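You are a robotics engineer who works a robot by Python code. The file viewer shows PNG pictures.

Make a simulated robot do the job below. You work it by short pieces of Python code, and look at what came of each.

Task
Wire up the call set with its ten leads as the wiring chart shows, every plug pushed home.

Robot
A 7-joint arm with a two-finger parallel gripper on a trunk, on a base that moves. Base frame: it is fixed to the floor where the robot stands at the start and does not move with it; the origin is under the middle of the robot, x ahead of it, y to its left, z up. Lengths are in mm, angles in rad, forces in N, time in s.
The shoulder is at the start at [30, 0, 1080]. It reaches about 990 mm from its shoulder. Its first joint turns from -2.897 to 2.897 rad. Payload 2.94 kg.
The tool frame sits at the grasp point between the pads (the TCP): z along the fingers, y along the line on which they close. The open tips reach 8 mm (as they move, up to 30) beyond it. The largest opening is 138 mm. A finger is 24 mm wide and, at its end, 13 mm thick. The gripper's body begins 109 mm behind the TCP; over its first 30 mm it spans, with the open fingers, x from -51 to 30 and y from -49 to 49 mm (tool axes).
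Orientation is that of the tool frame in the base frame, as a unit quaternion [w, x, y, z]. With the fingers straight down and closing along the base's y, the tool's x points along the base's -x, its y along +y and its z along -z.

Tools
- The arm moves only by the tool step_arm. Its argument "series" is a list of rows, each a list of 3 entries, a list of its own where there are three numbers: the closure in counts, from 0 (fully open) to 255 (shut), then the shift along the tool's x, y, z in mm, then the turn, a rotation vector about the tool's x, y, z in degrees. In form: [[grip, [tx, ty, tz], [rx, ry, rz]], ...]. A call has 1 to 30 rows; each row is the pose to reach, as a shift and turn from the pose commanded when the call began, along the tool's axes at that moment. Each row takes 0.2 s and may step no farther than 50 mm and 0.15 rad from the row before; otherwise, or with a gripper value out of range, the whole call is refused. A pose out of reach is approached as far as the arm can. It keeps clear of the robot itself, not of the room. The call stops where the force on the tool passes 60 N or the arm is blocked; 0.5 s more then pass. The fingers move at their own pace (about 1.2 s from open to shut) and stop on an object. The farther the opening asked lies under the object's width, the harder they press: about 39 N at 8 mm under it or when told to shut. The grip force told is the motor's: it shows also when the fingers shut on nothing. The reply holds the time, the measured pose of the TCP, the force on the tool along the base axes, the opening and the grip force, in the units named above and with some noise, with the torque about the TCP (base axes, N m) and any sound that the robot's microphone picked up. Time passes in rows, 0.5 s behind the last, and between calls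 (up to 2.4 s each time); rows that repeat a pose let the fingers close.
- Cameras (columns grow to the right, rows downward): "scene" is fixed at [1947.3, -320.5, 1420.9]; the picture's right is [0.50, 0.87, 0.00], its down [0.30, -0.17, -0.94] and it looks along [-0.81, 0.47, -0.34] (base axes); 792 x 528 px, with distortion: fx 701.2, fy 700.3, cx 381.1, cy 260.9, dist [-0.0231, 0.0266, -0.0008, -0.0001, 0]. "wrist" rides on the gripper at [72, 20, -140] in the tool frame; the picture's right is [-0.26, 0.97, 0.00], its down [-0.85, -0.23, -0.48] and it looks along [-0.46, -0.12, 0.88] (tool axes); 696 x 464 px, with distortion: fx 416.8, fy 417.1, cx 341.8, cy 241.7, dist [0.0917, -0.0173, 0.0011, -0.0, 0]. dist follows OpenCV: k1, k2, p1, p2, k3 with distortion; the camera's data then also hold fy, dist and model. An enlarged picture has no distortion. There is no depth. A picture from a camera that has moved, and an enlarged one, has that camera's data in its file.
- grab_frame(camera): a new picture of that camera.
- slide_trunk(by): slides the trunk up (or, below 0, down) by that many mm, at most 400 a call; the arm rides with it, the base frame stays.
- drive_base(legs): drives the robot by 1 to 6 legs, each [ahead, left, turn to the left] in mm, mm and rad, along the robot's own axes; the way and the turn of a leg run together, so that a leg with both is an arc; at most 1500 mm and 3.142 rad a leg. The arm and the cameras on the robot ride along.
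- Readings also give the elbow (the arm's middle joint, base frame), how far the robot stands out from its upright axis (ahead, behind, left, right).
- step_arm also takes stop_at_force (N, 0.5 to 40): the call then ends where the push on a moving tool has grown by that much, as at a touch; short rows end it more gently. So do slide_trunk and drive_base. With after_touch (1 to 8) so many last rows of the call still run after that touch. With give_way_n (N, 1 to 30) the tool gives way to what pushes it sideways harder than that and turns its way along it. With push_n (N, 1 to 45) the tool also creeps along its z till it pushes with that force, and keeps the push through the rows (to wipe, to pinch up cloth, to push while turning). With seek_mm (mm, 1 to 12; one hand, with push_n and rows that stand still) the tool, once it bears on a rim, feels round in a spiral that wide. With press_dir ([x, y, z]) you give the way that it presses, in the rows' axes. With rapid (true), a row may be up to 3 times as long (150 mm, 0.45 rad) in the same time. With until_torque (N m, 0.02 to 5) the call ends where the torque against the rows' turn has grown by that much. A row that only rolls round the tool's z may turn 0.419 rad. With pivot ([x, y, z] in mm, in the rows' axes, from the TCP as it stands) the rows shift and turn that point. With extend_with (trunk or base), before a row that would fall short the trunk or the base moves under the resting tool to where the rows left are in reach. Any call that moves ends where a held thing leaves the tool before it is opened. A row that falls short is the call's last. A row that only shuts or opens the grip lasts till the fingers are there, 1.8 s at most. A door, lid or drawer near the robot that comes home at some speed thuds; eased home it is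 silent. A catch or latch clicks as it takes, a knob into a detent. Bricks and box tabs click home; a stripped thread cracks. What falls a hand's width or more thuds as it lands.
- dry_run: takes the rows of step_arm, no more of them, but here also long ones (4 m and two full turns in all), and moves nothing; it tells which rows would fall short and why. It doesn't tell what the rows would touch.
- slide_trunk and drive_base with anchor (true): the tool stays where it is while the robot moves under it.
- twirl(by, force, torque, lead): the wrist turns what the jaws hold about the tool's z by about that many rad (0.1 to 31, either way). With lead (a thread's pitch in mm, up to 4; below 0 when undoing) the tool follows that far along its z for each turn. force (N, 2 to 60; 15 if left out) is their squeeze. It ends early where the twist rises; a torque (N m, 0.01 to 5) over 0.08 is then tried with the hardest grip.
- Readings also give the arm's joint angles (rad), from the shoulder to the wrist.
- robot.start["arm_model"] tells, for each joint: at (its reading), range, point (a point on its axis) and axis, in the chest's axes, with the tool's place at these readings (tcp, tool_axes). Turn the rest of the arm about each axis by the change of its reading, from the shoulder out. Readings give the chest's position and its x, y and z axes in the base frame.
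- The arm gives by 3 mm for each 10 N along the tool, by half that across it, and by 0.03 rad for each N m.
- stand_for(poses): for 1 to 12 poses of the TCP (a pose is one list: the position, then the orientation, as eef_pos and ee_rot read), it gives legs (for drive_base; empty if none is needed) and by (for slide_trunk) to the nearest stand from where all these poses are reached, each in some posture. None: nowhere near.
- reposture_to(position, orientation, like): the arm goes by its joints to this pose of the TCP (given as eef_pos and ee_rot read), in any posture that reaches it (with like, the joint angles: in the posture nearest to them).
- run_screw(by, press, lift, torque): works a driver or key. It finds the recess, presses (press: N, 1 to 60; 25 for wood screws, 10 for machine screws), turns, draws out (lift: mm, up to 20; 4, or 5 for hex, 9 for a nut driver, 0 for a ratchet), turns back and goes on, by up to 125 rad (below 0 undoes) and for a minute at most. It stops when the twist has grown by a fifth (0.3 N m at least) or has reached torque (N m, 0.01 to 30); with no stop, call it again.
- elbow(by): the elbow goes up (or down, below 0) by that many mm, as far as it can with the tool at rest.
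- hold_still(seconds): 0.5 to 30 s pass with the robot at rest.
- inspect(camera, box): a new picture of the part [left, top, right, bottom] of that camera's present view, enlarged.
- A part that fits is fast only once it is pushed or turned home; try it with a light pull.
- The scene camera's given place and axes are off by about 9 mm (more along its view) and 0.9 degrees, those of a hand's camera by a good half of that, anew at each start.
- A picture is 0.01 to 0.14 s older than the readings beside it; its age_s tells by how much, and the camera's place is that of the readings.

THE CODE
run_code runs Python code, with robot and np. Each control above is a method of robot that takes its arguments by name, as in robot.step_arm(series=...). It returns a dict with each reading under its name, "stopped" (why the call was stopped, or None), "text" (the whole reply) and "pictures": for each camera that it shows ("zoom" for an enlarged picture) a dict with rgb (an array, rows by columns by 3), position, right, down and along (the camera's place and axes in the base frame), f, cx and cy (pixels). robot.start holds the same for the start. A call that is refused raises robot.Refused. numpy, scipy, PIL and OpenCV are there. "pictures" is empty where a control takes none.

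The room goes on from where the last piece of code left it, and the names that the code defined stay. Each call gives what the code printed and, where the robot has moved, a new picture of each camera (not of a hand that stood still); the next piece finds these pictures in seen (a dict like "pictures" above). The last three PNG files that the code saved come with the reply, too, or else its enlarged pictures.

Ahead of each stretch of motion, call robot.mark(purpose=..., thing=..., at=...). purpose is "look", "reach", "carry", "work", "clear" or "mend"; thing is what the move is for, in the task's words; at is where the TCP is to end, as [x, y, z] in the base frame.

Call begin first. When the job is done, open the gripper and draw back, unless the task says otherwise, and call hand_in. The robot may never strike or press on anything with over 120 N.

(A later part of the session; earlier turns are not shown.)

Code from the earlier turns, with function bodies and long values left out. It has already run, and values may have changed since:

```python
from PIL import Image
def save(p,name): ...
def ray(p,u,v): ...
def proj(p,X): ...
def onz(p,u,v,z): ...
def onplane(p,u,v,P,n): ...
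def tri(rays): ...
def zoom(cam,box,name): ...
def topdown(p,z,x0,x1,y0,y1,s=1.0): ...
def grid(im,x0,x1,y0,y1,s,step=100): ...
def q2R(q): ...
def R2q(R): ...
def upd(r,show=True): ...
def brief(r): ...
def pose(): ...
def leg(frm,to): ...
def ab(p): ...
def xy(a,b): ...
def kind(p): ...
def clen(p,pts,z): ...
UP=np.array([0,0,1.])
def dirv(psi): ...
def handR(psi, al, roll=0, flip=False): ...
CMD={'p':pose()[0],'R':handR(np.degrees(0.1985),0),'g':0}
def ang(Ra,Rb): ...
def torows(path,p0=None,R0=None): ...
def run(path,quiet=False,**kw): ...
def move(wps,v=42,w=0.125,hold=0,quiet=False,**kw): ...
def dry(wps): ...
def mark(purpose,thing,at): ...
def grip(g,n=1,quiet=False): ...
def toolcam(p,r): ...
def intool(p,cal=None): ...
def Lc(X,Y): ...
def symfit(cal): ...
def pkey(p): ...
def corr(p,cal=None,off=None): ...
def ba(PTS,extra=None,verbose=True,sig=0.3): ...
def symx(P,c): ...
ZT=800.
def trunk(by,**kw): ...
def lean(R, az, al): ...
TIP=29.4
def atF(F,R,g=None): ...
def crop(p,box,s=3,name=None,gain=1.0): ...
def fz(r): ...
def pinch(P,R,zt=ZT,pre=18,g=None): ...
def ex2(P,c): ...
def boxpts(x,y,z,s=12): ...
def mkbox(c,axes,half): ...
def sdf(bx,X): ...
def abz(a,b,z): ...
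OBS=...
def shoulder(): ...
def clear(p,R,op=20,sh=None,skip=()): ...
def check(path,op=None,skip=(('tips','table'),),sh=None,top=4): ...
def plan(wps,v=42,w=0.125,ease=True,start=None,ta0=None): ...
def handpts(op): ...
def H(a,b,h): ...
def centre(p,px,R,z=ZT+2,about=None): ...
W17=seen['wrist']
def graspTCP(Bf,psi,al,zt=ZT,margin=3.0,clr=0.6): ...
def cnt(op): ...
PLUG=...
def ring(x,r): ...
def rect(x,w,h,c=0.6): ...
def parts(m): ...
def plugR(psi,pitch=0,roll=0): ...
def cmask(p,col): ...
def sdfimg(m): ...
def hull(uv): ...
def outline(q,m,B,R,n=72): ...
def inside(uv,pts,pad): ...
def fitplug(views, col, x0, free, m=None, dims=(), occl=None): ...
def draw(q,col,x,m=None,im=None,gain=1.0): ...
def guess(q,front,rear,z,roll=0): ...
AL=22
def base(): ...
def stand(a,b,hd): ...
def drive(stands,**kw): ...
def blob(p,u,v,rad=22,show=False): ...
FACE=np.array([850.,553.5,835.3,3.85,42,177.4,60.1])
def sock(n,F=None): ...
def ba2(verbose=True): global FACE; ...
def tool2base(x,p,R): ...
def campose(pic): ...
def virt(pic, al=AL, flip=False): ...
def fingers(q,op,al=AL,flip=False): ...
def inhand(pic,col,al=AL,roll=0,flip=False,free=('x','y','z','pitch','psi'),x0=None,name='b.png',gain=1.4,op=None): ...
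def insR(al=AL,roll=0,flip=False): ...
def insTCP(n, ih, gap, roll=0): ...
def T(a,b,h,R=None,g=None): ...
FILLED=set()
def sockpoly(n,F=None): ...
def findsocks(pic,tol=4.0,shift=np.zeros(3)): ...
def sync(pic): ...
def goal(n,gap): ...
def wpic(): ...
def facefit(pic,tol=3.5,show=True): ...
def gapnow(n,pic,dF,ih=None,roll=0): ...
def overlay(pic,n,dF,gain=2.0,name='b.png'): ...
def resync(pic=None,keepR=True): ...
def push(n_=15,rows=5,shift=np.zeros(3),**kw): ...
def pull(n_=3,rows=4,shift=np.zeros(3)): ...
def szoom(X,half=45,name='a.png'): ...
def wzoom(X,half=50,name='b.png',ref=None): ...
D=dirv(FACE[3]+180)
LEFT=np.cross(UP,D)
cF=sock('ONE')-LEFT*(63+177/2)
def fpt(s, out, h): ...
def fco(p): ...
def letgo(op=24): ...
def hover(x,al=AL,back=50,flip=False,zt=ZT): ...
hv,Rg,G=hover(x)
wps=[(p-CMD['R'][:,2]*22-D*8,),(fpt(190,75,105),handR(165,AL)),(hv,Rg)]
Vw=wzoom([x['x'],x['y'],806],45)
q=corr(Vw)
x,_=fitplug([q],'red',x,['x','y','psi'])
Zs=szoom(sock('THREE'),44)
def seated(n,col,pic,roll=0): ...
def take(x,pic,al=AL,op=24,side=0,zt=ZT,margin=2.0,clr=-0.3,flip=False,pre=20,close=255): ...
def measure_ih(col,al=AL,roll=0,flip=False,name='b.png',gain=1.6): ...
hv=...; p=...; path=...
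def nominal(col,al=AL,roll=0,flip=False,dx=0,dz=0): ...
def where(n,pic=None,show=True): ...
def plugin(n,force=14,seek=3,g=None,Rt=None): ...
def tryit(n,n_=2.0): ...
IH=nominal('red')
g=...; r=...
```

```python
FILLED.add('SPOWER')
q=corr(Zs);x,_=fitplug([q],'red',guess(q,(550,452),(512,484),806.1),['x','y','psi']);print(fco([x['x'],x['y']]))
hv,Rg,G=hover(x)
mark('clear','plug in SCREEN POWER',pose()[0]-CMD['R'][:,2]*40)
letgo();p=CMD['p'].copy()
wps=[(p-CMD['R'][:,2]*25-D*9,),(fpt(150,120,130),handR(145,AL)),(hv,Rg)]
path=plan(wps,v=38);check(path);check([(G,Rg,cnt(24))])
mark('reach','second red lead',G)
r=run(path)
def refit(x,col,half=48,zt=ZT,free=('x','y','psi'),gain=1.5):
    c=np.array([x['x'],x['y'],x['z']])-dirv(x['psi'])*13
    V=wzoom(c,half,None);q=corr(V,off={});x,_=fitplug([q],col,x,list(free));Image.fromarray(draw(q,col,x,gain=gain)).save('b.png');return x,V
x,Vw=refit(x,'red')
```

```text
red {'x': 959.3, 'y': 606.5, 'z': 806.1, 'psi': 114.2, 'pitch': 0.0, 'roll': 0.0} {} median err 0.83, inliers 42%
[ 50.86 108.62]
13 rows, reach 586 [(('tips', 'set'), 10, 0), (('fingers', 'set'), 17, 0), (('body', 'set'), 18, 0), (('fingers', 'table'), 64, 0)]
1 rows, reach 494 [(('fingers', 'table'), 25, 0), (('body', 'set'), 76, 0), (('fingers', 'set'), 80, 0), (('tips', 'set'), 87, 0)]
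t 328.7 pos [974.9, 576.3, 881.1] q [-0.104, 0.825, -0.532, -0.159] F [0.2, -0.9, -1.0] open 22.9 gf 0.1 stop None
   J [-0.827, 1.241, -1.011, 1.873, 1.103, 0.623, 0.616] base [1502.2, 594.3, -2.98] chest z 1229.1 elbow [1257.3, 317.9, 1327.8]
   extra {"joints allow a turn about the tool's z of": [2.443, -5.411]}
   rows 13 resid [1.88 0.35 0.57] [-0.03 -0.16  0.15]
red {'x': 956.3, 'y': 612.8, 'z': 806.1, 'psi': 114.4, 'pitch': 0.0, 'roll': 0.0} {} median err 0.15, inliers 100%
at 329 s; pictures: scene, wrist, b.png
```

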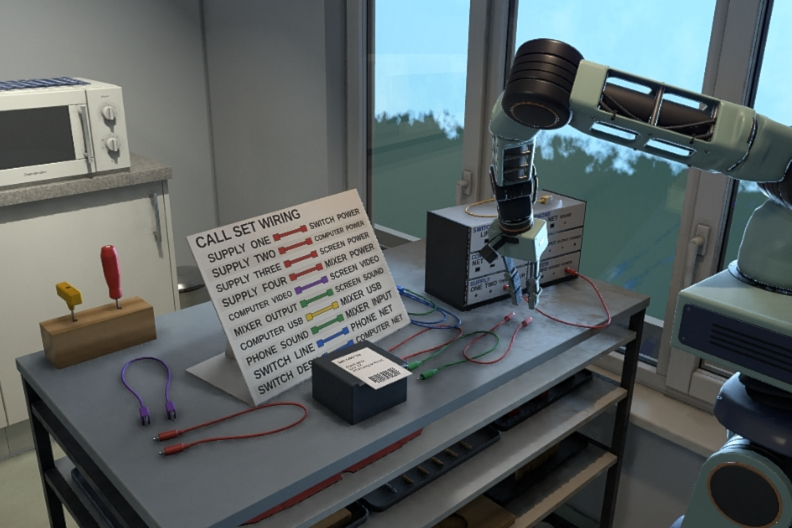

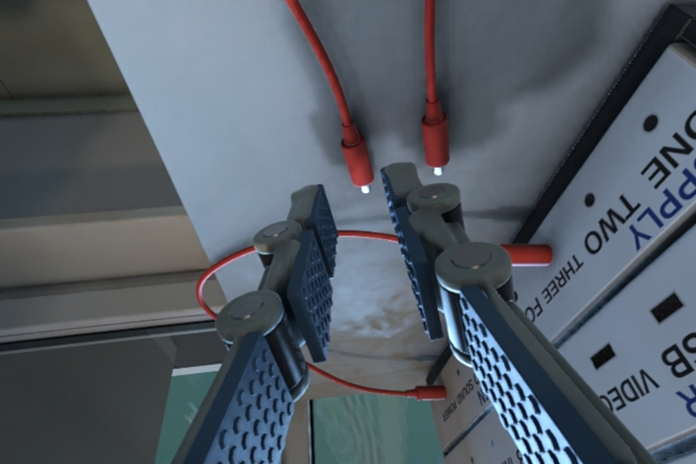

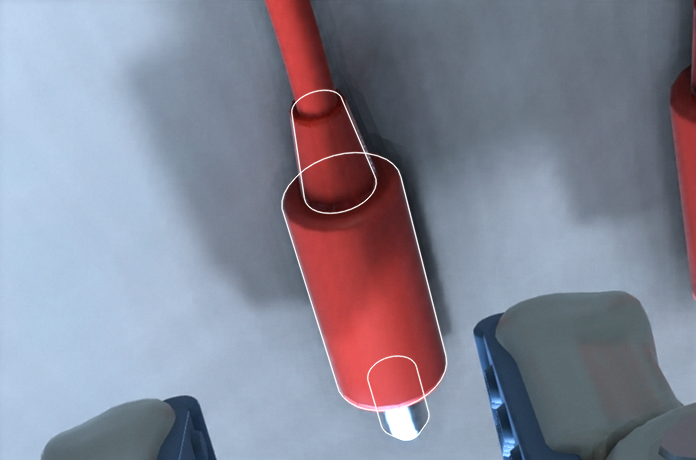

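```python
r=take(x,Vw)
def ihpic(name='b.png',gain=1.6,ih=None):
    V=robot.inspect(camera='wrist',box=[280,130,430,280])['pictures']['zoom'];ih=ih or IH
    Image.fromarray(draw(virt(V,ih['al'],ih['flip']),ih['col'],ih,gain=gain)).save(name);return V
IH=nominal('red');V=ihpic()
if 11<r['opening']<14:
    p=CMD['p'].copy()
    wps=[(p+[2,-6,60],),([975,470,1080],handR(140,AL)),([935,440,1325],handR(170,AL))]
    path=plan(wps,v=30,ta0=3);check(path)
    mark('carry','second red lead',insTCP('FOUR',IH,25));r=run(path)
```

```text
down [-2.12  1.48  1.65] [-0.2, -0.1, 0.1] 22.9
gripped: opening 12.3 force [0.22, 0.05, -0.06]
21 rows, reach 582 [(('fingers', 'table'), 29, 0), (('body', 'set'), 73, 0), (('fingers', 'set'), 81, 0), (('neck', 'set'), 93, 0)]
t 335.7 pos [932.2, 440.4, 1325.0] q [-0.017, 0.978, -0.086, -0.188] F [-0.3, -0.4, -0.8] open 12.3 gf 39.0 stop None
   J [-1.108, 0.567, -1.419, 1.41, 0.525, 1.246, 0.091] base [1502.2, 594.3, -2.98] chest z 1229.0 elbow [1383.1, 410.1, 1530.1]
   extra {"joints allow a turn about the tool's z of": [3.316, -3.491]}
   rows 21 resid [-2.8  0.4  0. ] [ 0.01 -0.24 -0.06]
at 336 s; pictures: scene, wrist, b.png
```

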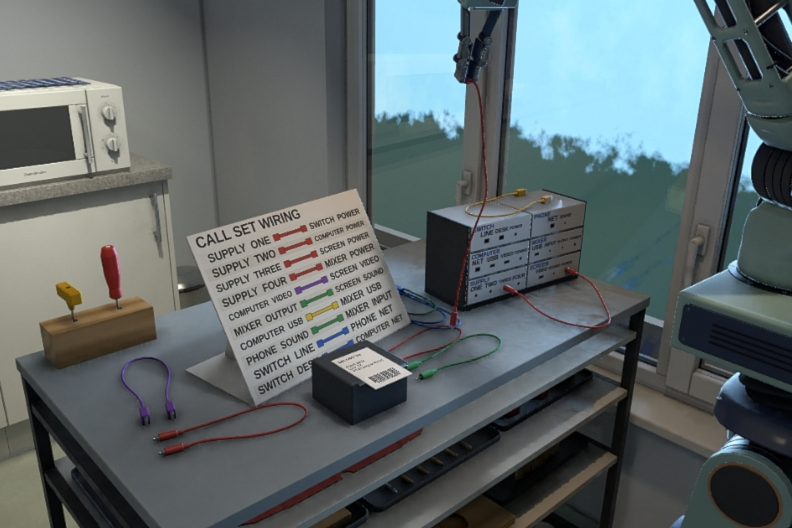

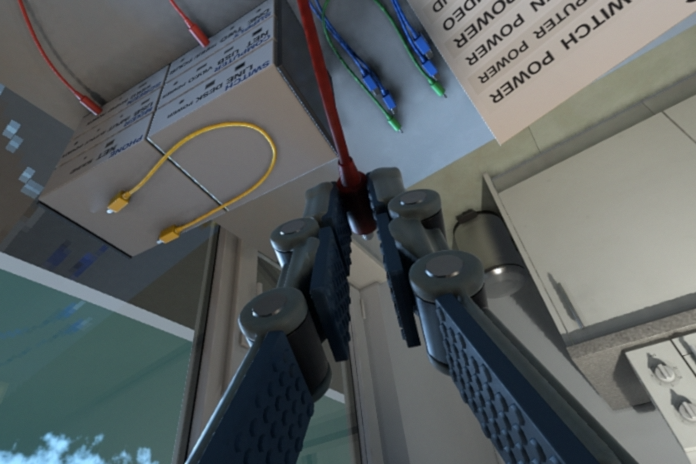

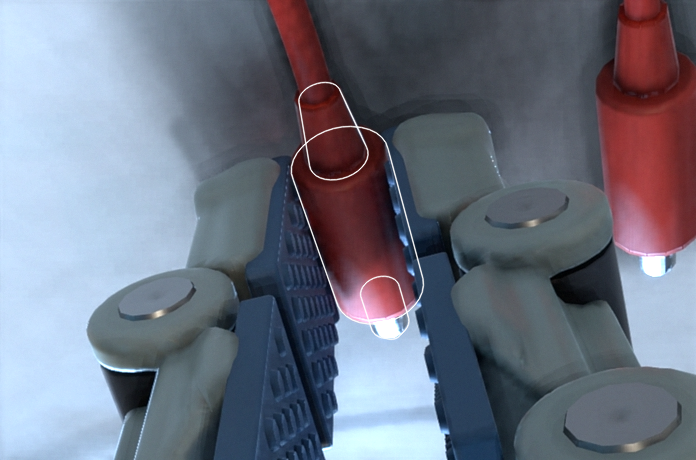

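```python
Ri=insR();hv=insTCP('FOUR',IH,26)
def Tf(s,out,h,R=None,g=None): return (fpt(s,out,h),R,g)
p1=plan([Tf(60,40,525,Ri),Tf(195,25,495,Ri)],v=24,ta0=5)
p2=plan([Tf(190,45,440),Tf(165,120,360),Tf(100,145,270),Tf(85,115,160),(hv-D*20+UP*25,),(hv,)],v=27,start=p1[-1])
check(p1+p2)
r=run(p1,quiet=True);r=run(p2)
g,pic=where('FOUR');V=ihpic()
```

```text
41 rows, reach 618 [(('tips', 'set'), 28, 40), (('fingers', 'set'), 36, 40), (('body', 'set'), 44, 40), (('fingers', 'table'), 55, 40)]
t 348.6 pos [893.8, 677.4, 862.8] q [0.007, 0.981, 0.032, -0.189] F [0.1, 0.1, -0.6] open 12.3 gf 38.3 stop None
   J [-0.061, 1.023, -0.543, 1.789, 1.618, 0.478, -1.576] base [1502.2, 594.3, -2.98] chest z 1230.1 elbow [1150.9, 534.1, 1392.1]
   extra {"joints allow a turn about the tool's z of": [4.538, -1.396]}
   rows 22 resid [-1.92 -0.17  0.82] [-0.08 -0.19 -0.15]
face shift (in,left,up) [-1.76  0.23 -0.88] ['ONE', 'TWO', 'FOUR', 'CUSB', 'CPOWER', 'SVIDEO', 'SSOUND', 'MINPUT'] max px 0.35
gap,left,up [23.21 -0.11  1.12]
at 349 s; pictures: scene, wrist, b.png
```

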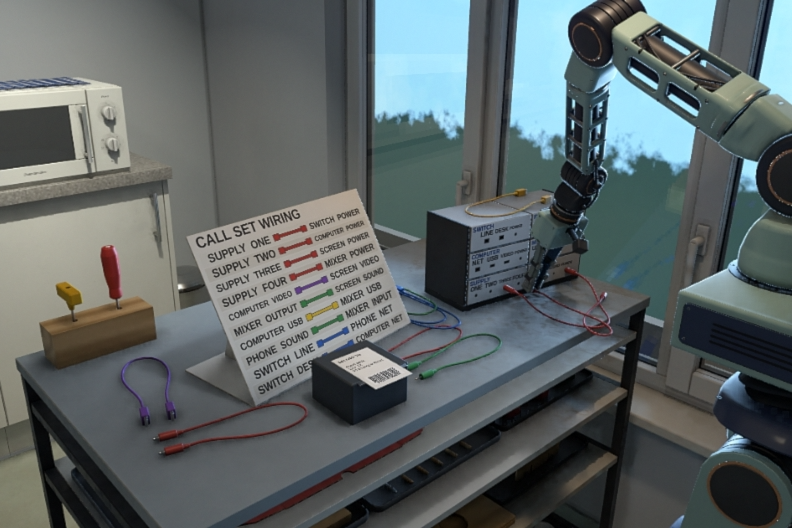

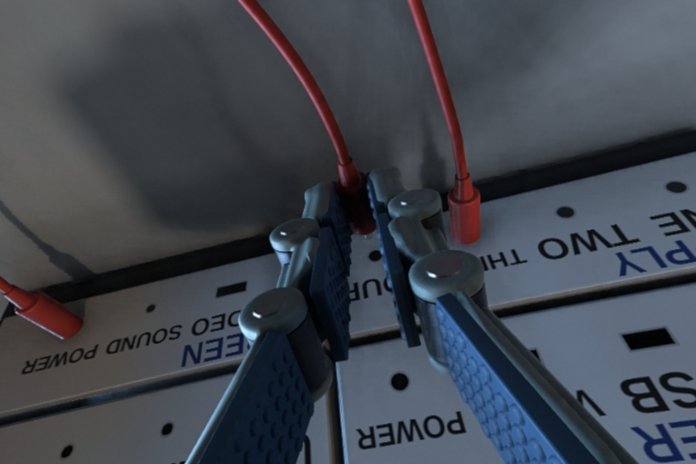

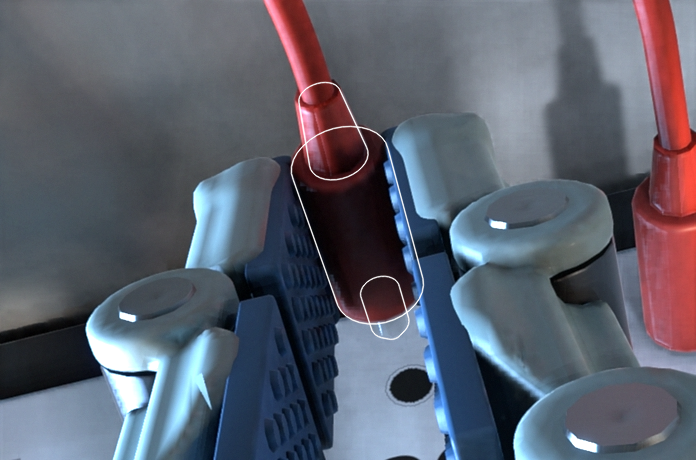

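```python
r,g=plugin('FOUR',g=g)
if g[0]<2: r,g=tryit('FOUR')
Zs=szoom(fpt(230,130,10),44)
```

```text
t 353.3 F [4.4, -0.8, 1.6] ['heard: snap', 'stopped in row 5: it sank and bears again, or is held from two sides; the commanded pose is now the measured one']
gap,left,up [0.77 0.17 0.74]
pull: F [-2.6, 0.9, -0.7] [-2.46, -0.54, -0.58] None
gap,left,up [0.87 0.16 0.75]
at 354 s; pictures: scene, wrist, a.png
```

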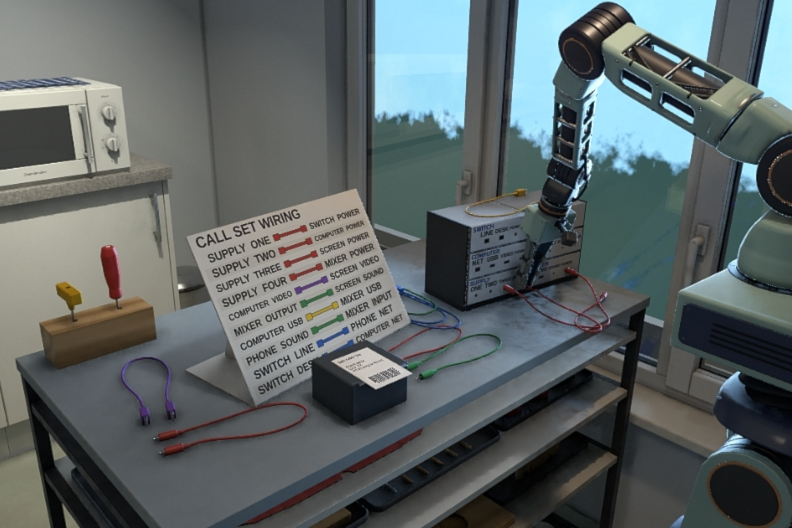

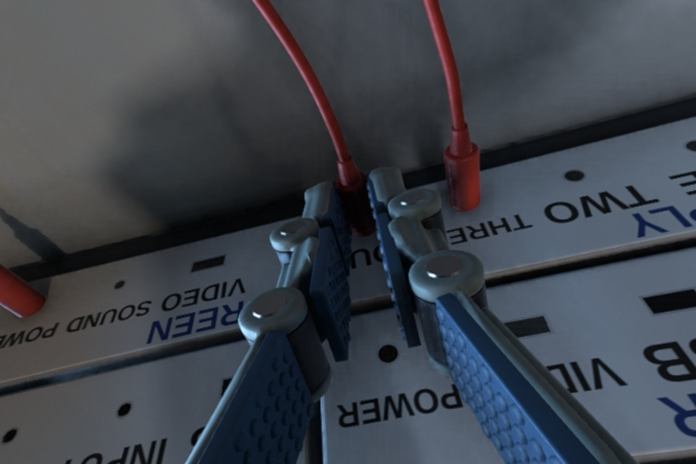

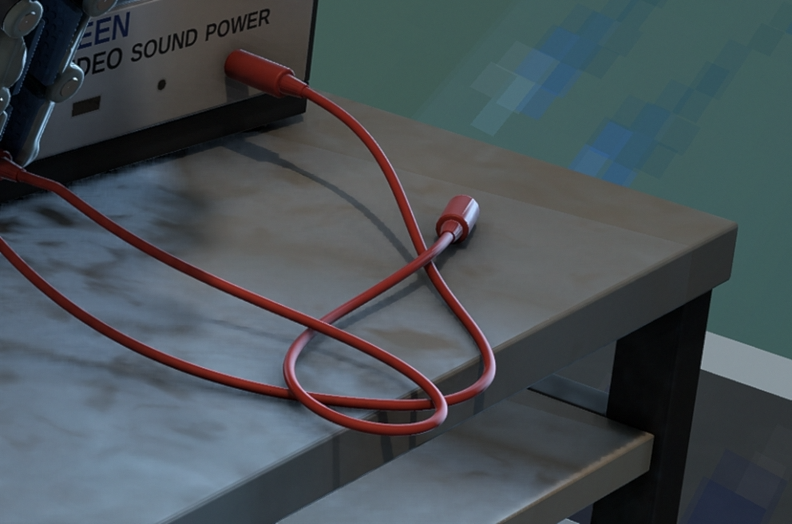

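```python
FILLED.add('FOUR')
q=corr(Zs);x,_=fitplug([q],'red',guess(q,(464,209),(451,227),806.1),['x','y','psi']);print(fco([x['x'],x['y']]))
def leave_to(x,via,what,frm,al=AL,flip=False,zt=ZT,op=24,back=50,op0=24,v=38,out=None):
    hv,Rg,G=hover(x,al,back,flip,zt)
    mark('clear','plug in '+frm,pose()[0]-CMD['R'][:,2]*40)
    letgo(op0);p=CMD['p'].copy()
    wps=[(p-CMD['R'][:,2]*25-D*9 if out is None else p+out,)]+via+[(hv,Rg,cnt(op))]
    path=plan(wps,v=v);check(path);check([(G,Rg,cnt(op))])
    mark('reach',what,G);return run(path)
r=leave_to(x,[Tf(200,100,115,handR(155,AL))],'second plug of the red lead','SUPPLY FOUR')
x,Vw=refit(x,'red')
```

```text
red {'x': 937.6, 'y': 852.9, 'z': 806.1, 'psi': 121.7, 'pitch': 0.0, 'roll': 0.0} {} median err 0.47, inliers 51%
[298.15 103.81]
12 rows, reach 528 [(('tips', 'set'), 10, 0), (('fingers', 'set'), 16, 0), (('body', 'set'), 17, 0), (('fingers', 'table'), 65, 0)]
1 rows, reach 515 [(('fingers', 'table'), 25, 0), (('body', 'set'), 78, 0), (('fingers', 'set'), 79, 0), (('tips', 'set'), 84, 0)]
t 357.6 pos [956.7, 824.1, 881.8] q [-0.093, 0.859, -0.477, -0.164] F [-0.3, 0.0, 0.0] open 22.7 gf 0.0 stop None
   J [-0.178, 1.15, -0.876, 1.801, 1.33, 0.475, -0.251] base [1502.2, 594.3, -2.98] chest z 1230.4 elbow [1143.8, 500.3, 1358.8]
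   extra {"joints allow a turn about the tool's z of": [3.316, -4.887]}
   rows 12 resid [ 1.46 -0.29  1.27] [-0.14 -0.31  0.18]
red {'x': 937.4, 'y': 856.2, 'z': 806.1, 'psi': 123.8, 'pitch': 0.0, 'roll': 0.0} {} median err 0.04, inliers 98%
at 358 s; pictures: scene, wrist, b.png
```

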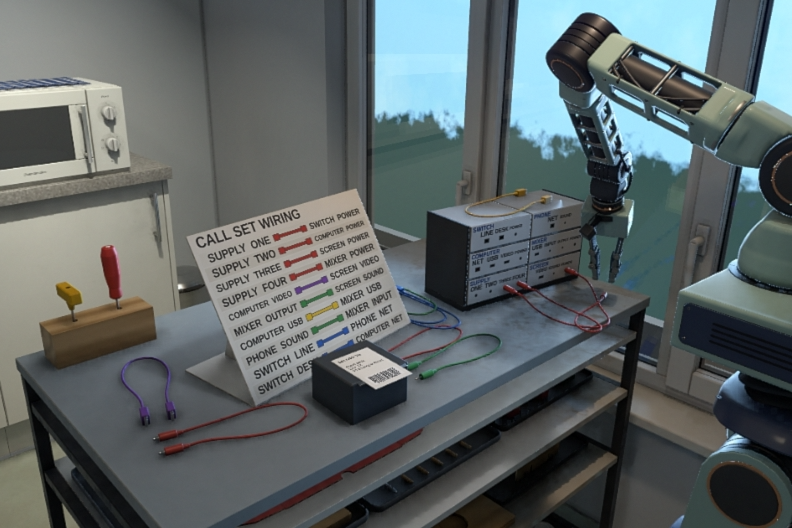

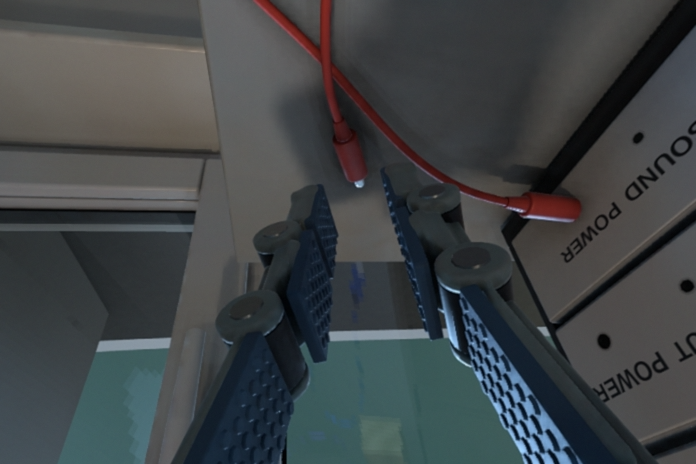

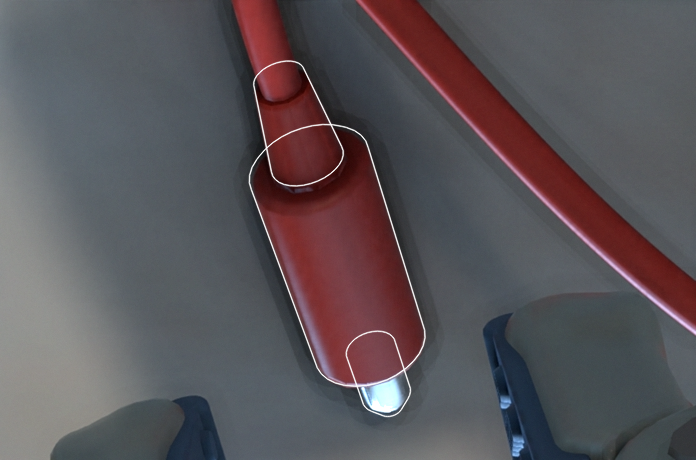

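```python
def take(x,pic,al=AL,op=24,side=0,zt=ZT,margin=2.0,clr=-0.5,flip=False,pre=20,close=255,slide=0):
    p=campose(pic)[0];p[2]=(p[2]+pose()[0][2]+CMD['p'][2])/3;CMD['p']=p;d=dirv(x['psi'])
    R=handR(x['psi'],al,flip=flip);G=graspTCP([x['x'],x['y'],0],x['psi'],al,zt,margin,clr)+np.cross(UP,d)*side;g=cnt(op)
    if slide: path=plan([(G+UP*pre+d*slide,R,g),(G+UP*3+d*slide*0.85,R,g),(G+UP*1.8+d*2,R,g)],v=14)
    else: path=plan([(G+UP*pre,R,g),(G+UP*3,R,g)],v=24)
    path+=[(G+UP*0.7,R,g),(G,R,g)]
    r=run(path,quiet=True);print('down',np.array(r['eef_pos'])-G,r['wrist_force'],r['opening'])
    if fz(r)>7: print('something under the tips');return r
    r=run([(G,R,close)],quiet=True);print('gripped: opening',r['opening'],'force',r.get('mean force'));return r
r=take(x,Vw,op=21,side=-1.5,slide=18)
IH=nominal('red');V=ihpic()
if 11<r['opening']<14:
    Ri=insR();hv=insTCP('MPOWER',IH,26);p=CMD['p'].copy()
    path=plan([(p+UP*35,),(hv-D*25+UP*2,handR(172,AL)),(hv,Ri)],v=24,w=0.11);check(path)
    mark('carry','plug to MIXER POWER',hv);r=run(path,quiet=True)
    g,pic=where('MPOWER');V=ihpic('c.png')
```

```text
down [ 0.39 -0.64  0.85] [-0.8, 0.6, -0.6] 20.4
gripped: opening 12.5 force [0.07, -0.05, -0.03]
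14 rows, reach 561 [(('tips', 'set'), 28, 13), (('fingers', 'table'), 30, 0), (('fingers', 'set'), 36, 13), (('body', 'wall'), 62, 13)]
face shift (in,left,up) [-1.49 -0.13 -0.46] ['SVIDEO', 'SSOUND', 'MINPUT', 'MOUTPUT', 'PNET'] max px 0.17
gap,left,up [23.49  0.13 -0.92]
at 364 s; pictures: scene, wrist, b.png, c.png
```

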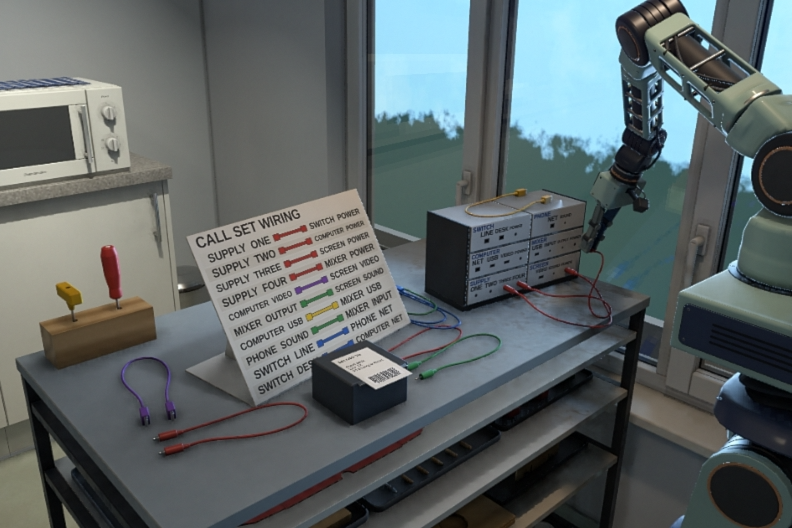

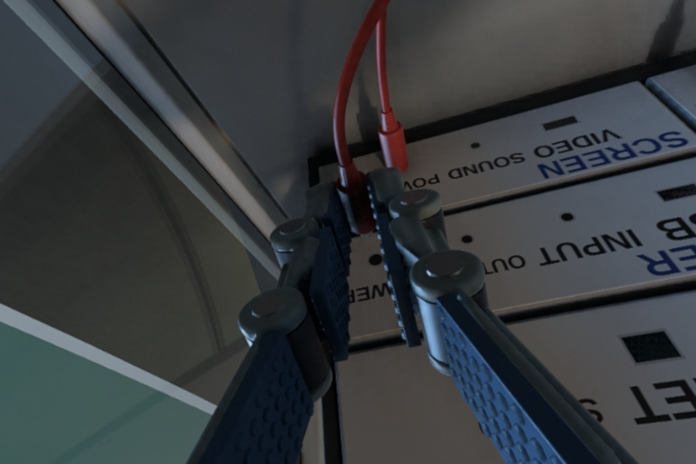

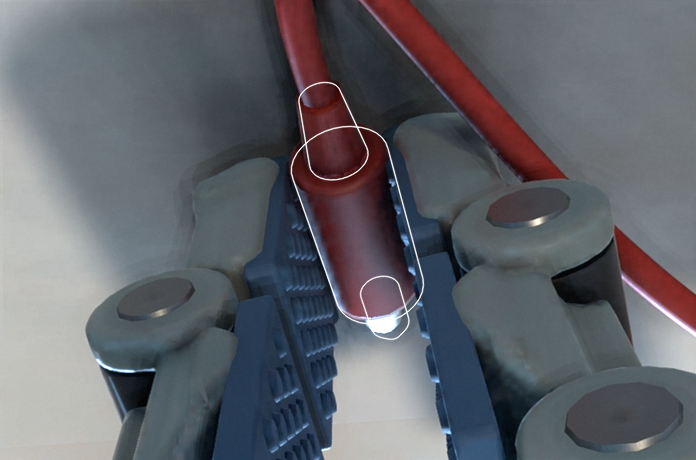

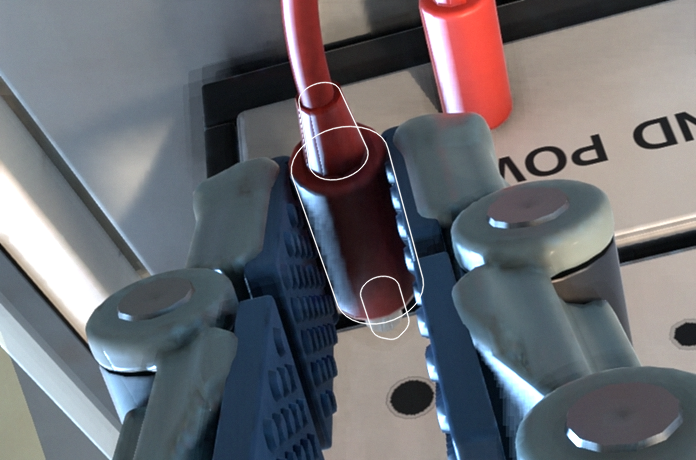

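```python
r,g=plugin('MPOWER',g=g)
if g[0]<2: r,g=tryit('MPOWER')
if g[0]<2:
    FILLED.add('MPOWER')
    x=guess(corr(W17),(632,255),(635,234),806.1);print(x,ab([x['x'],x['y']]))
    r=leave_to(x,[Tf(220,110,190,handR(200,AL)),Tf(-130,110,160,handR(250,AL))],'third red lead','MIXER POWER')
    x,Vw=refit(x,'red')
```

```text
t 368.9 F [3.2, -0.3, 2.3] ['heard: snap', 'stopped in row 5: it sank and bears again, or is held from two sides; the commanded pose is now the measured one']
gap,left,up [-0.88  0.4   1.16]
pull: F [-5.4, 1.6, -0.7] [-1.98, -0.21, 0.46] None
gap,left,up [-0.93  0.51  0.92]
{'x': np.float64(938.8164827608116), 'y': np.float64(215.97746341142113), 'z': 806.1, 'psi': np.float64(-82.66743111034542), 'pitch': 0, 'roll': 0} [440.02  24.83]
21 rows, reach 608 [(('tips', 'set'), 7, 0), (('fingers', 'set'), 13, 0), (('tips', 'parcel'), 21, 20), (('fingers', 'parcel'), 26, 20)]
1 rows, reach 620 [(('tips', 'chart'), 7, 0), (('fingers', 'chart'), 13, 0), (('fingers', 'parcel'), 15, 0), (('tips', 'parcel'), 16, 0)]
t 375.6 pos [937.9, 250.0, 882.9] q [0.146, 0.649, 0.737, -0.123] F [0.1, 0.1, 0.9] open 23.5 gf 0.1 stop None
   J [-0.407, 1.101, -0.264, 1.309, 0.874, 0.829, -1.876] base [1502.2, 594.3, -2.98] chest z 1230.0 elbow [1184.1, 413.8, 1361.4]
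   extra {"joints allow a turn about the tool's z of": [5.061, -2.094]}
   rows 21 resid [3.36 0.79 2.37] [ 0.06 -0.47  0.02]
red {'x': 939.0, 'y': 217.1, 'z': 806.1, 'psi': -82.3, 'pitch': 0.0, 'roll': 0.0} {} median err 0.16, inliers 100%
at 376 s; pictures: scene, wrist, b.png
```

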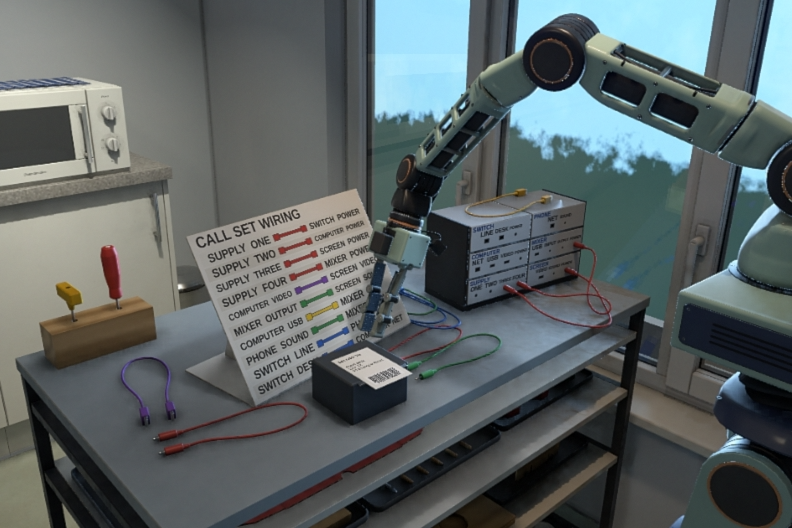

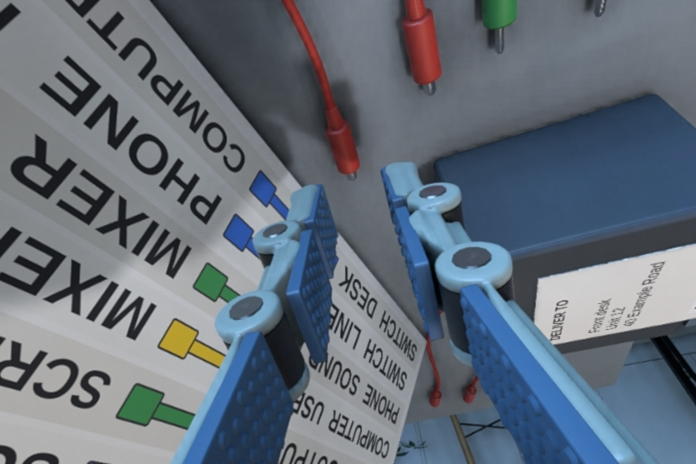

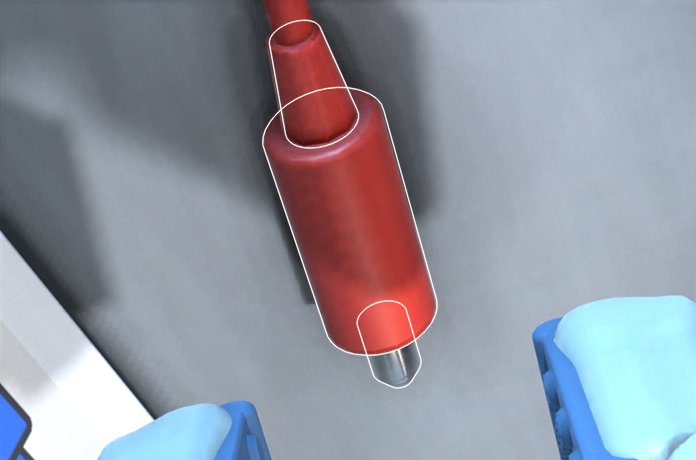

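```python
Zs=szoom(fpt(200,20,70),44)
for n in ('THREE','FOUR','SPOWER','MPOWER'): seated(n,'red',Zs)
r=take(x,Vw,op=21)
IH=nominal('red');V=ihpic()
if 11<r['opening']<14:
    Ri=insR();hv=insTCP('CPOWER',IH,26);p=CMD['p'].copy()
    path=plan([(p+UP*60+[4,12,0],),Tf(-150,135,150,handR(240,AL)),Tf(40,115,140,handR(200,AL)),(hv-D*22+UP*3,Ri),(hv,Ri)],v=30,w=0.11);check(path)
    mark('carry','plug to COMPUTER POWER',hv);r=run(path,quiet=True)
    g,pic=where('CPOWER');V=ihpic('c.png')
```

```text
red {'x': 848.6, 'y': 632.2, 'z': 835.6, 'psi': 183.9, 'pitch': 0.0, 'roll': 0.0} {} median err 0.34, inliers 66%
THREE gap -0.0 up -0.5
red {'x': 845.2, 'y': 674.1, 'z': 835.4, 'psi': 183.9, 'pitch': 0.0, 'roll': 0.0} {} median err 0.30, inliers 60%
FOUR gap -0.6 up -0.6
red {'x': 833.9, 'y': 829.7, 'z': 835.7, 'psi': 183.9, 'pitch': 0.0, 'roll': 0.0} {} median err 0.18, inliers 97%
SPOWER gap -1.2 up -0.3
red {'x': 833.1, 'y': 850.6, 'z': 896.3, 'psi': 183.9, 'pitch': 0.0, 'roll': 0.0} {} median err 0.09, inliers 100%
MPOWER gap -0.7 up 0.3
down [1.01 0.19 2.05] [-0.1, 1.0, 0.1] 20.1
gripped: opening 12.2 force [-0.09, -0.03, -0.19]
22 rows, reach 619 [(('tips', 'chart'), 20, 0), (('fingers', 'parcel'), 22, 0), (('fingers', 'chart'), 25, 0), (('tips', 'parcel'), 26, 1)]
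face shift (in,left,up) [-1.98 -1.05 -1.53] ['ONE', 'TWO', 'CUSB', 'CVIDEO', 'CPOWER', 'DESK', 'SVIDEO', 'SSOUND', 'MINPUT', 'MOUTPUT', 'PNET'] max px 0.7
gap,left,up [24.18 -0.16  0.44]
at 383 s; pictures: scene, wrist, a.png, b.png, c.png
```

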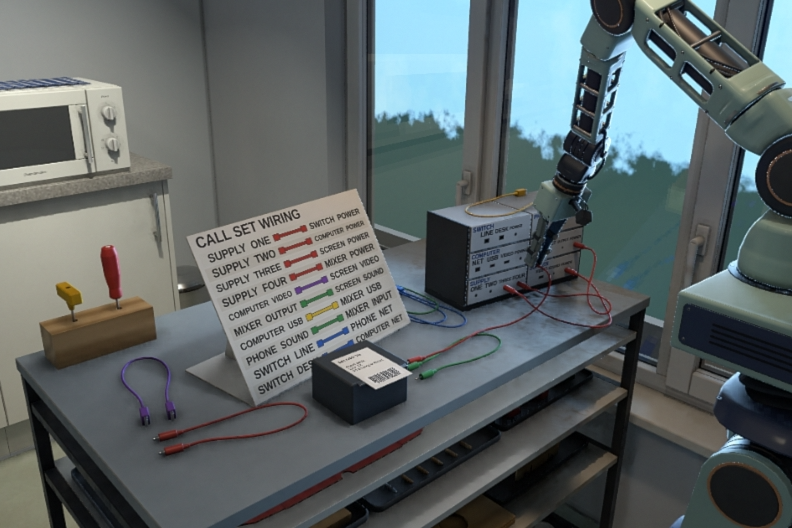

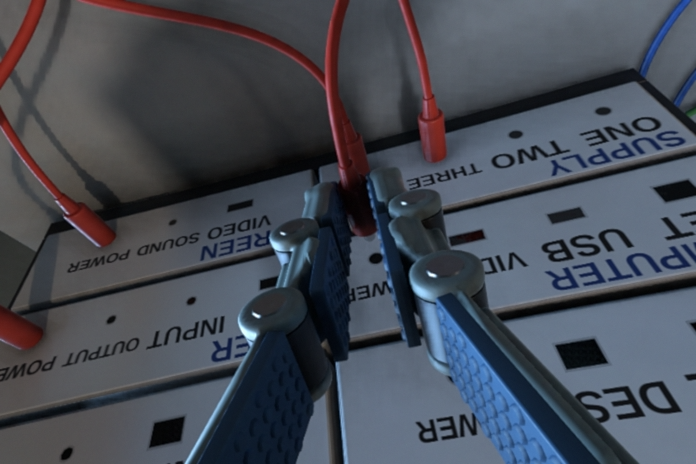

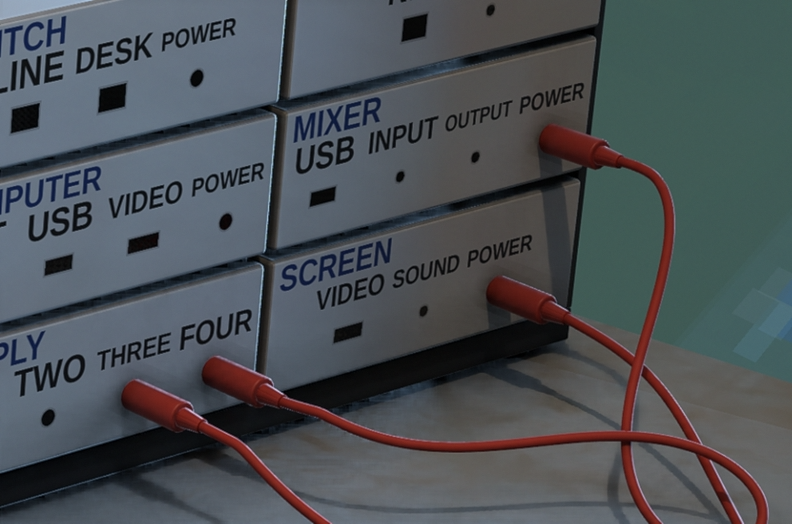

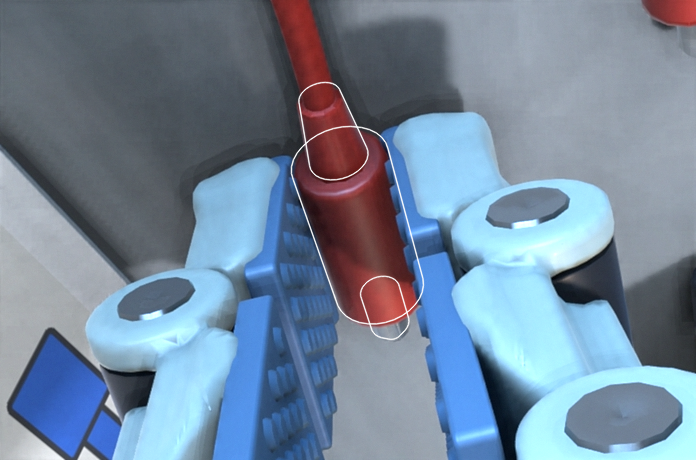

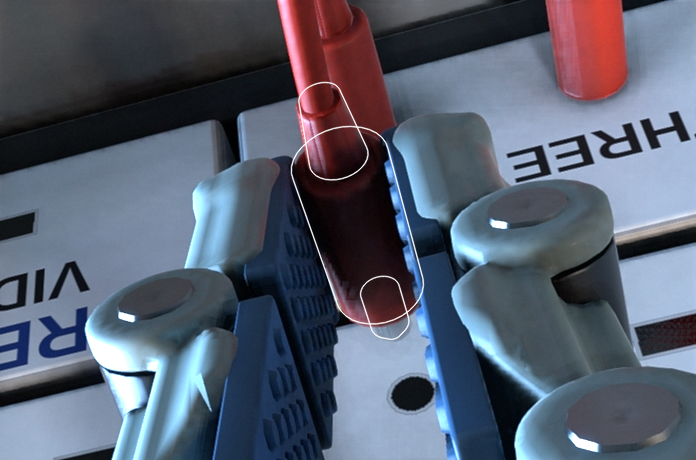

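```python
r,g=plugin('CPOWER',g=g)
if g[0]<2: r,g=tryit('CPOWER')
Zs=szoom(H(520,170,5),44)
```

```text
t 387.3 F [2.3, -0.8, 2.9] ['heard: snap', 'stopped in row 5: it sank and bears again, or is held from two sides; the commanded pose is now the measured one']
gap,left,up [2.22 0.12 0.93]
at 387 s; pictures: scene, wrist, a.png
```

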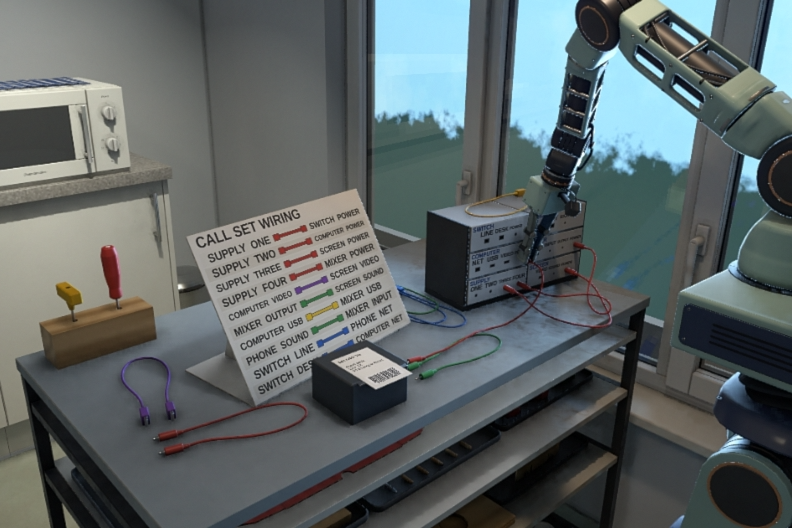

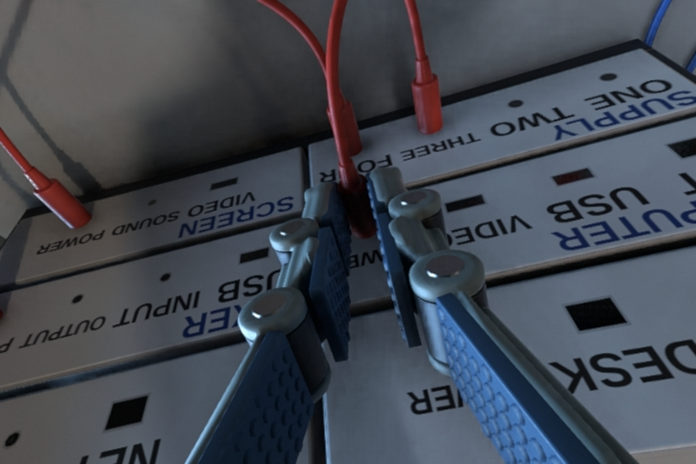

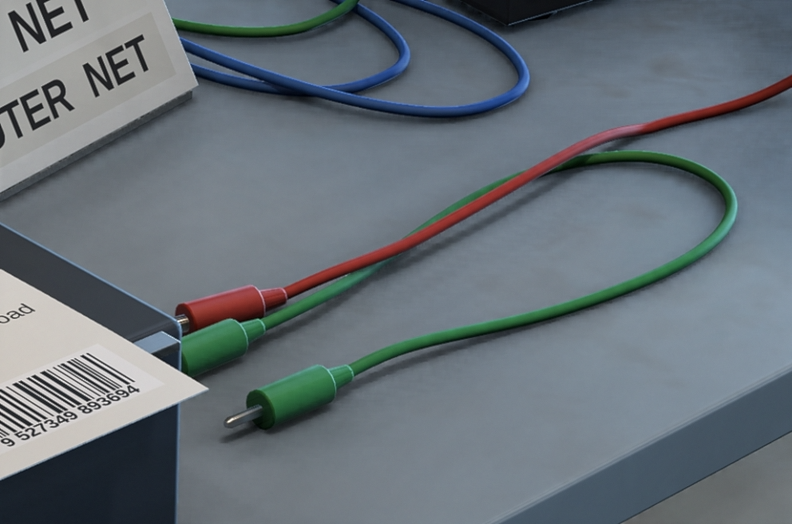

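```python
r,g=tryit('CPOWER');FILLED.add('CPOWER')
q=corr(Zs);PLUG['green'].update(w=12.3,h=12.3,L=25.5,tip=14,rl=10,r0=3.7,r1=2.5)
x,m=fitplug([q],'green',guess(q,(262,411),(322,386),806.1),['x','y','psi'],dims=['w','L']);Image.fromarray(draw(q,'green',x,m,gain=1.3)).crop((150,280,450,480)).resize((900,600),Image.BICUBIC).save('c.png')
r=leave_to(x,[Tf(70,110,190,handR(205,AL)),Tf(-130,150,150,handR(255,AL))],'green lead','COMPUTER POWER')
x,Vw=refit(x,'green');x_,m=fitplug([corr(Vw)],'green',x,['x','y','psi'],dims=['w','L'])
Zs=szoom(fpt(150,20,70),44);seated('CPOWER','red',Zs)
```

```text
pull: F [-3.1, 0.3, 0.6] [-2.22, -0.06, 0.71] None
gap,left,up [2.31 0.09 0.9 ]
green {'x': 1045.4, 'y': 282.3, 'z': 806.1, 'psi': -82.1, 'pitch': 0.0, 'roll': 0.0} {'w': 11.4, 'L': 26.1} median err 0.08, inliers 100%
17 rows, reach 521 [(('tips', 'set'), 10, 0), (('fingers', 'set'), 17, 0), (('body', 'set'), 55, 0), (('tips', 'parcel'), 60, 16)]
1 rows, reach 502 [(('fingers', 'table'), 25, 0), (('tips', 'parcel'), 51, 0), (('fingers', 'parcel'), 59, 0), (('body', 'parcel'), 102, 0)]
t 392.7 pos [1042.0, 316.9, 881.9] q [0.146, 0.643, 0.741, -0.123] F [0.0, 0.1, 0.1] open 23.0 gf 0.1 stop None
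   J [-0.318, 0.874, -0.138, 1.831, 0.997, 0.579, -2.203] base [1502.2, 594.3, -2.98] chest z 1229.8 elbow [1203.3, 455.0, 1434.7]
   extra {"joints allow a turn about the tool's z of": [5.411, -2.443]}
   rows 17 resid [1.25 1.43 1.37] [ 0.02 -0.31  0.22]
green {'x': 1043.0, 'y': 284.4, 'z': 806.1, 'psi': -81.1, 'pitch': 0.0, 'roll': 0.0} {} median err 0.14, inliers 100%
green {'x': 1043.1, 'y': 284.2, 'z': 806.1, 'psi': -80.9, 'pitch': 0.0, 'roll': 0.0} {'w': 12.0, 'L': 25.9} median err 0.03, inliers 100%
red {'x': 845.2, 'y': 674.1, 'z': 896.1, 'psi': 183.9, 'pitch': 0.0, 'roll': 0.0} {} median err 0.23, inliers 60%
CPOWER gap -0.6 up 0.1
at 393 s; pictures: scene, wrist, c.png, b.png, a.png
```

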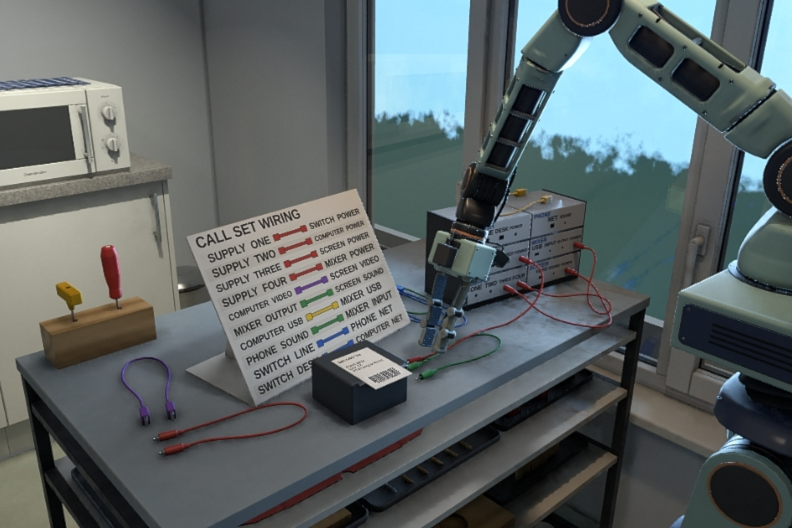

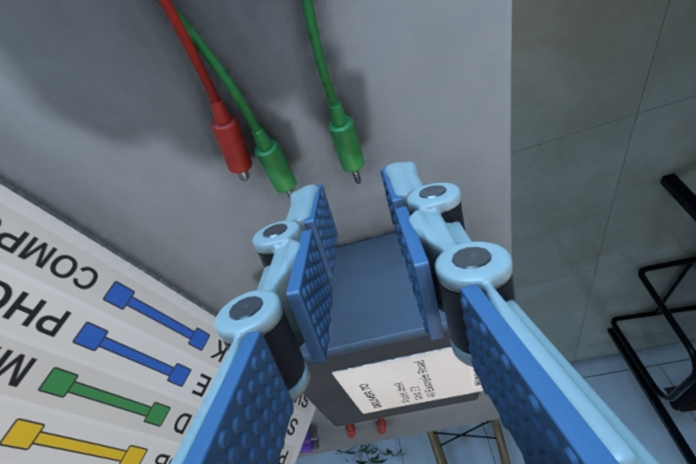

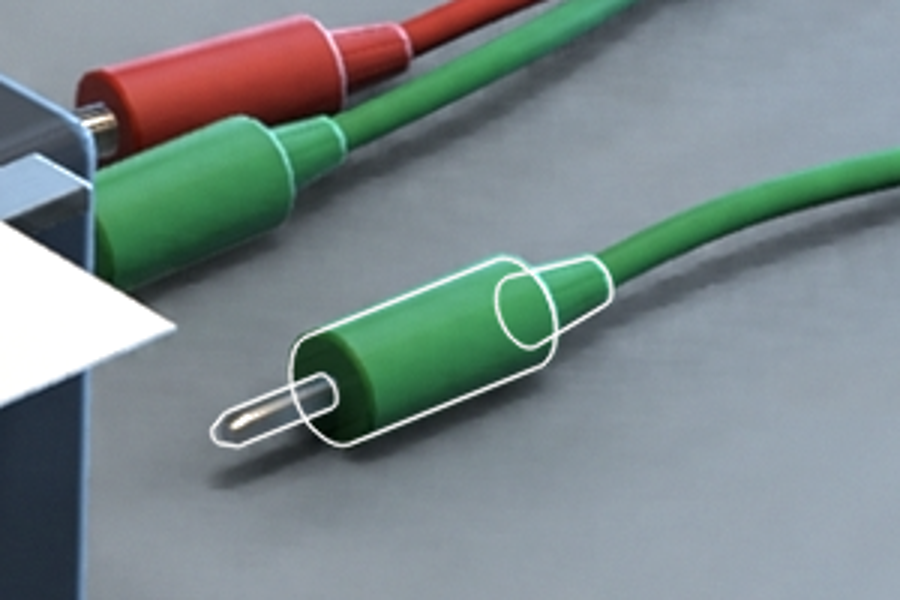

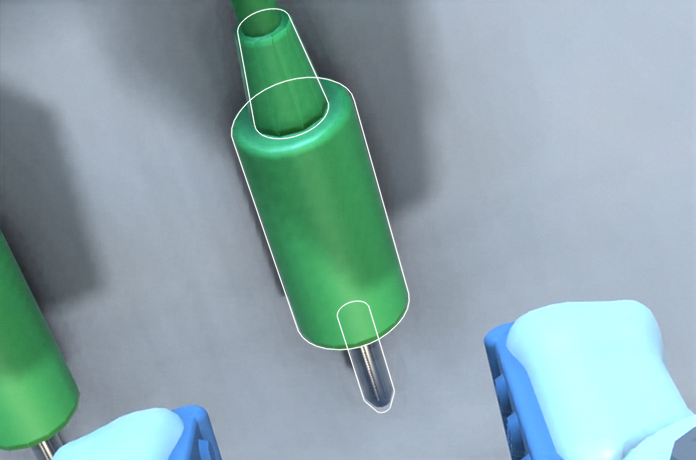

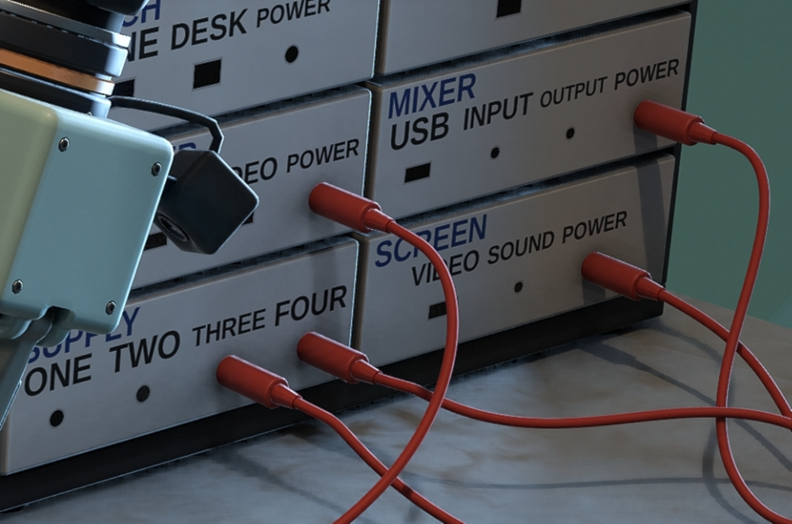

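```python
PLUG['green'].update(w=12.1,h=12.1,L=25.7)
r=take(x,Vw,op=24)
IH=nominal('green');V=ihpic()
if 11<r['opening']<14:
    Ri=insR();hv=insTCP('SSOUND',IH,30);p=CMD['p'].copy()
    path=plan([(p+UP*60+[0,10,0],),T(550,160,290,handR(240,AL)),T(520,215,415,handR(198,AL)),T(535,350,370,Ri),T(565,490,250),T(560,595,140),(hv-D*18+UP*20,),(hv,)],v=33,w=0.11,ta0=3);check(path)
    mark('carry','plug to SCREEN SOUND',hv);r=run(path,quiet=True)
    g,pic=where('SSOUND');V=ihpic('c.png')
```

```text
down [ 1.21  1.95 -0.15] [0.8, -0.7, 0.6] 23.0
gripped: opening 12.3 force [-0.05, 0.17, -0.26]
37 rows, reach 535 [(('fingers', 'table'), 30, 0), (('tips', 'set'), 32, 36), (('fingers', 'set'), 40, 36), (('body', 'set'), 48, 36)]
face shift (in,left,up) [-1.71 -0.39 -0.55] ['MUSB', 'MOUTPUT'] max px 0.17
gap,left,up [32.11 -0.85 -0.38]
at 404 s; pictures: scene, wrist, b.png, c.png
```

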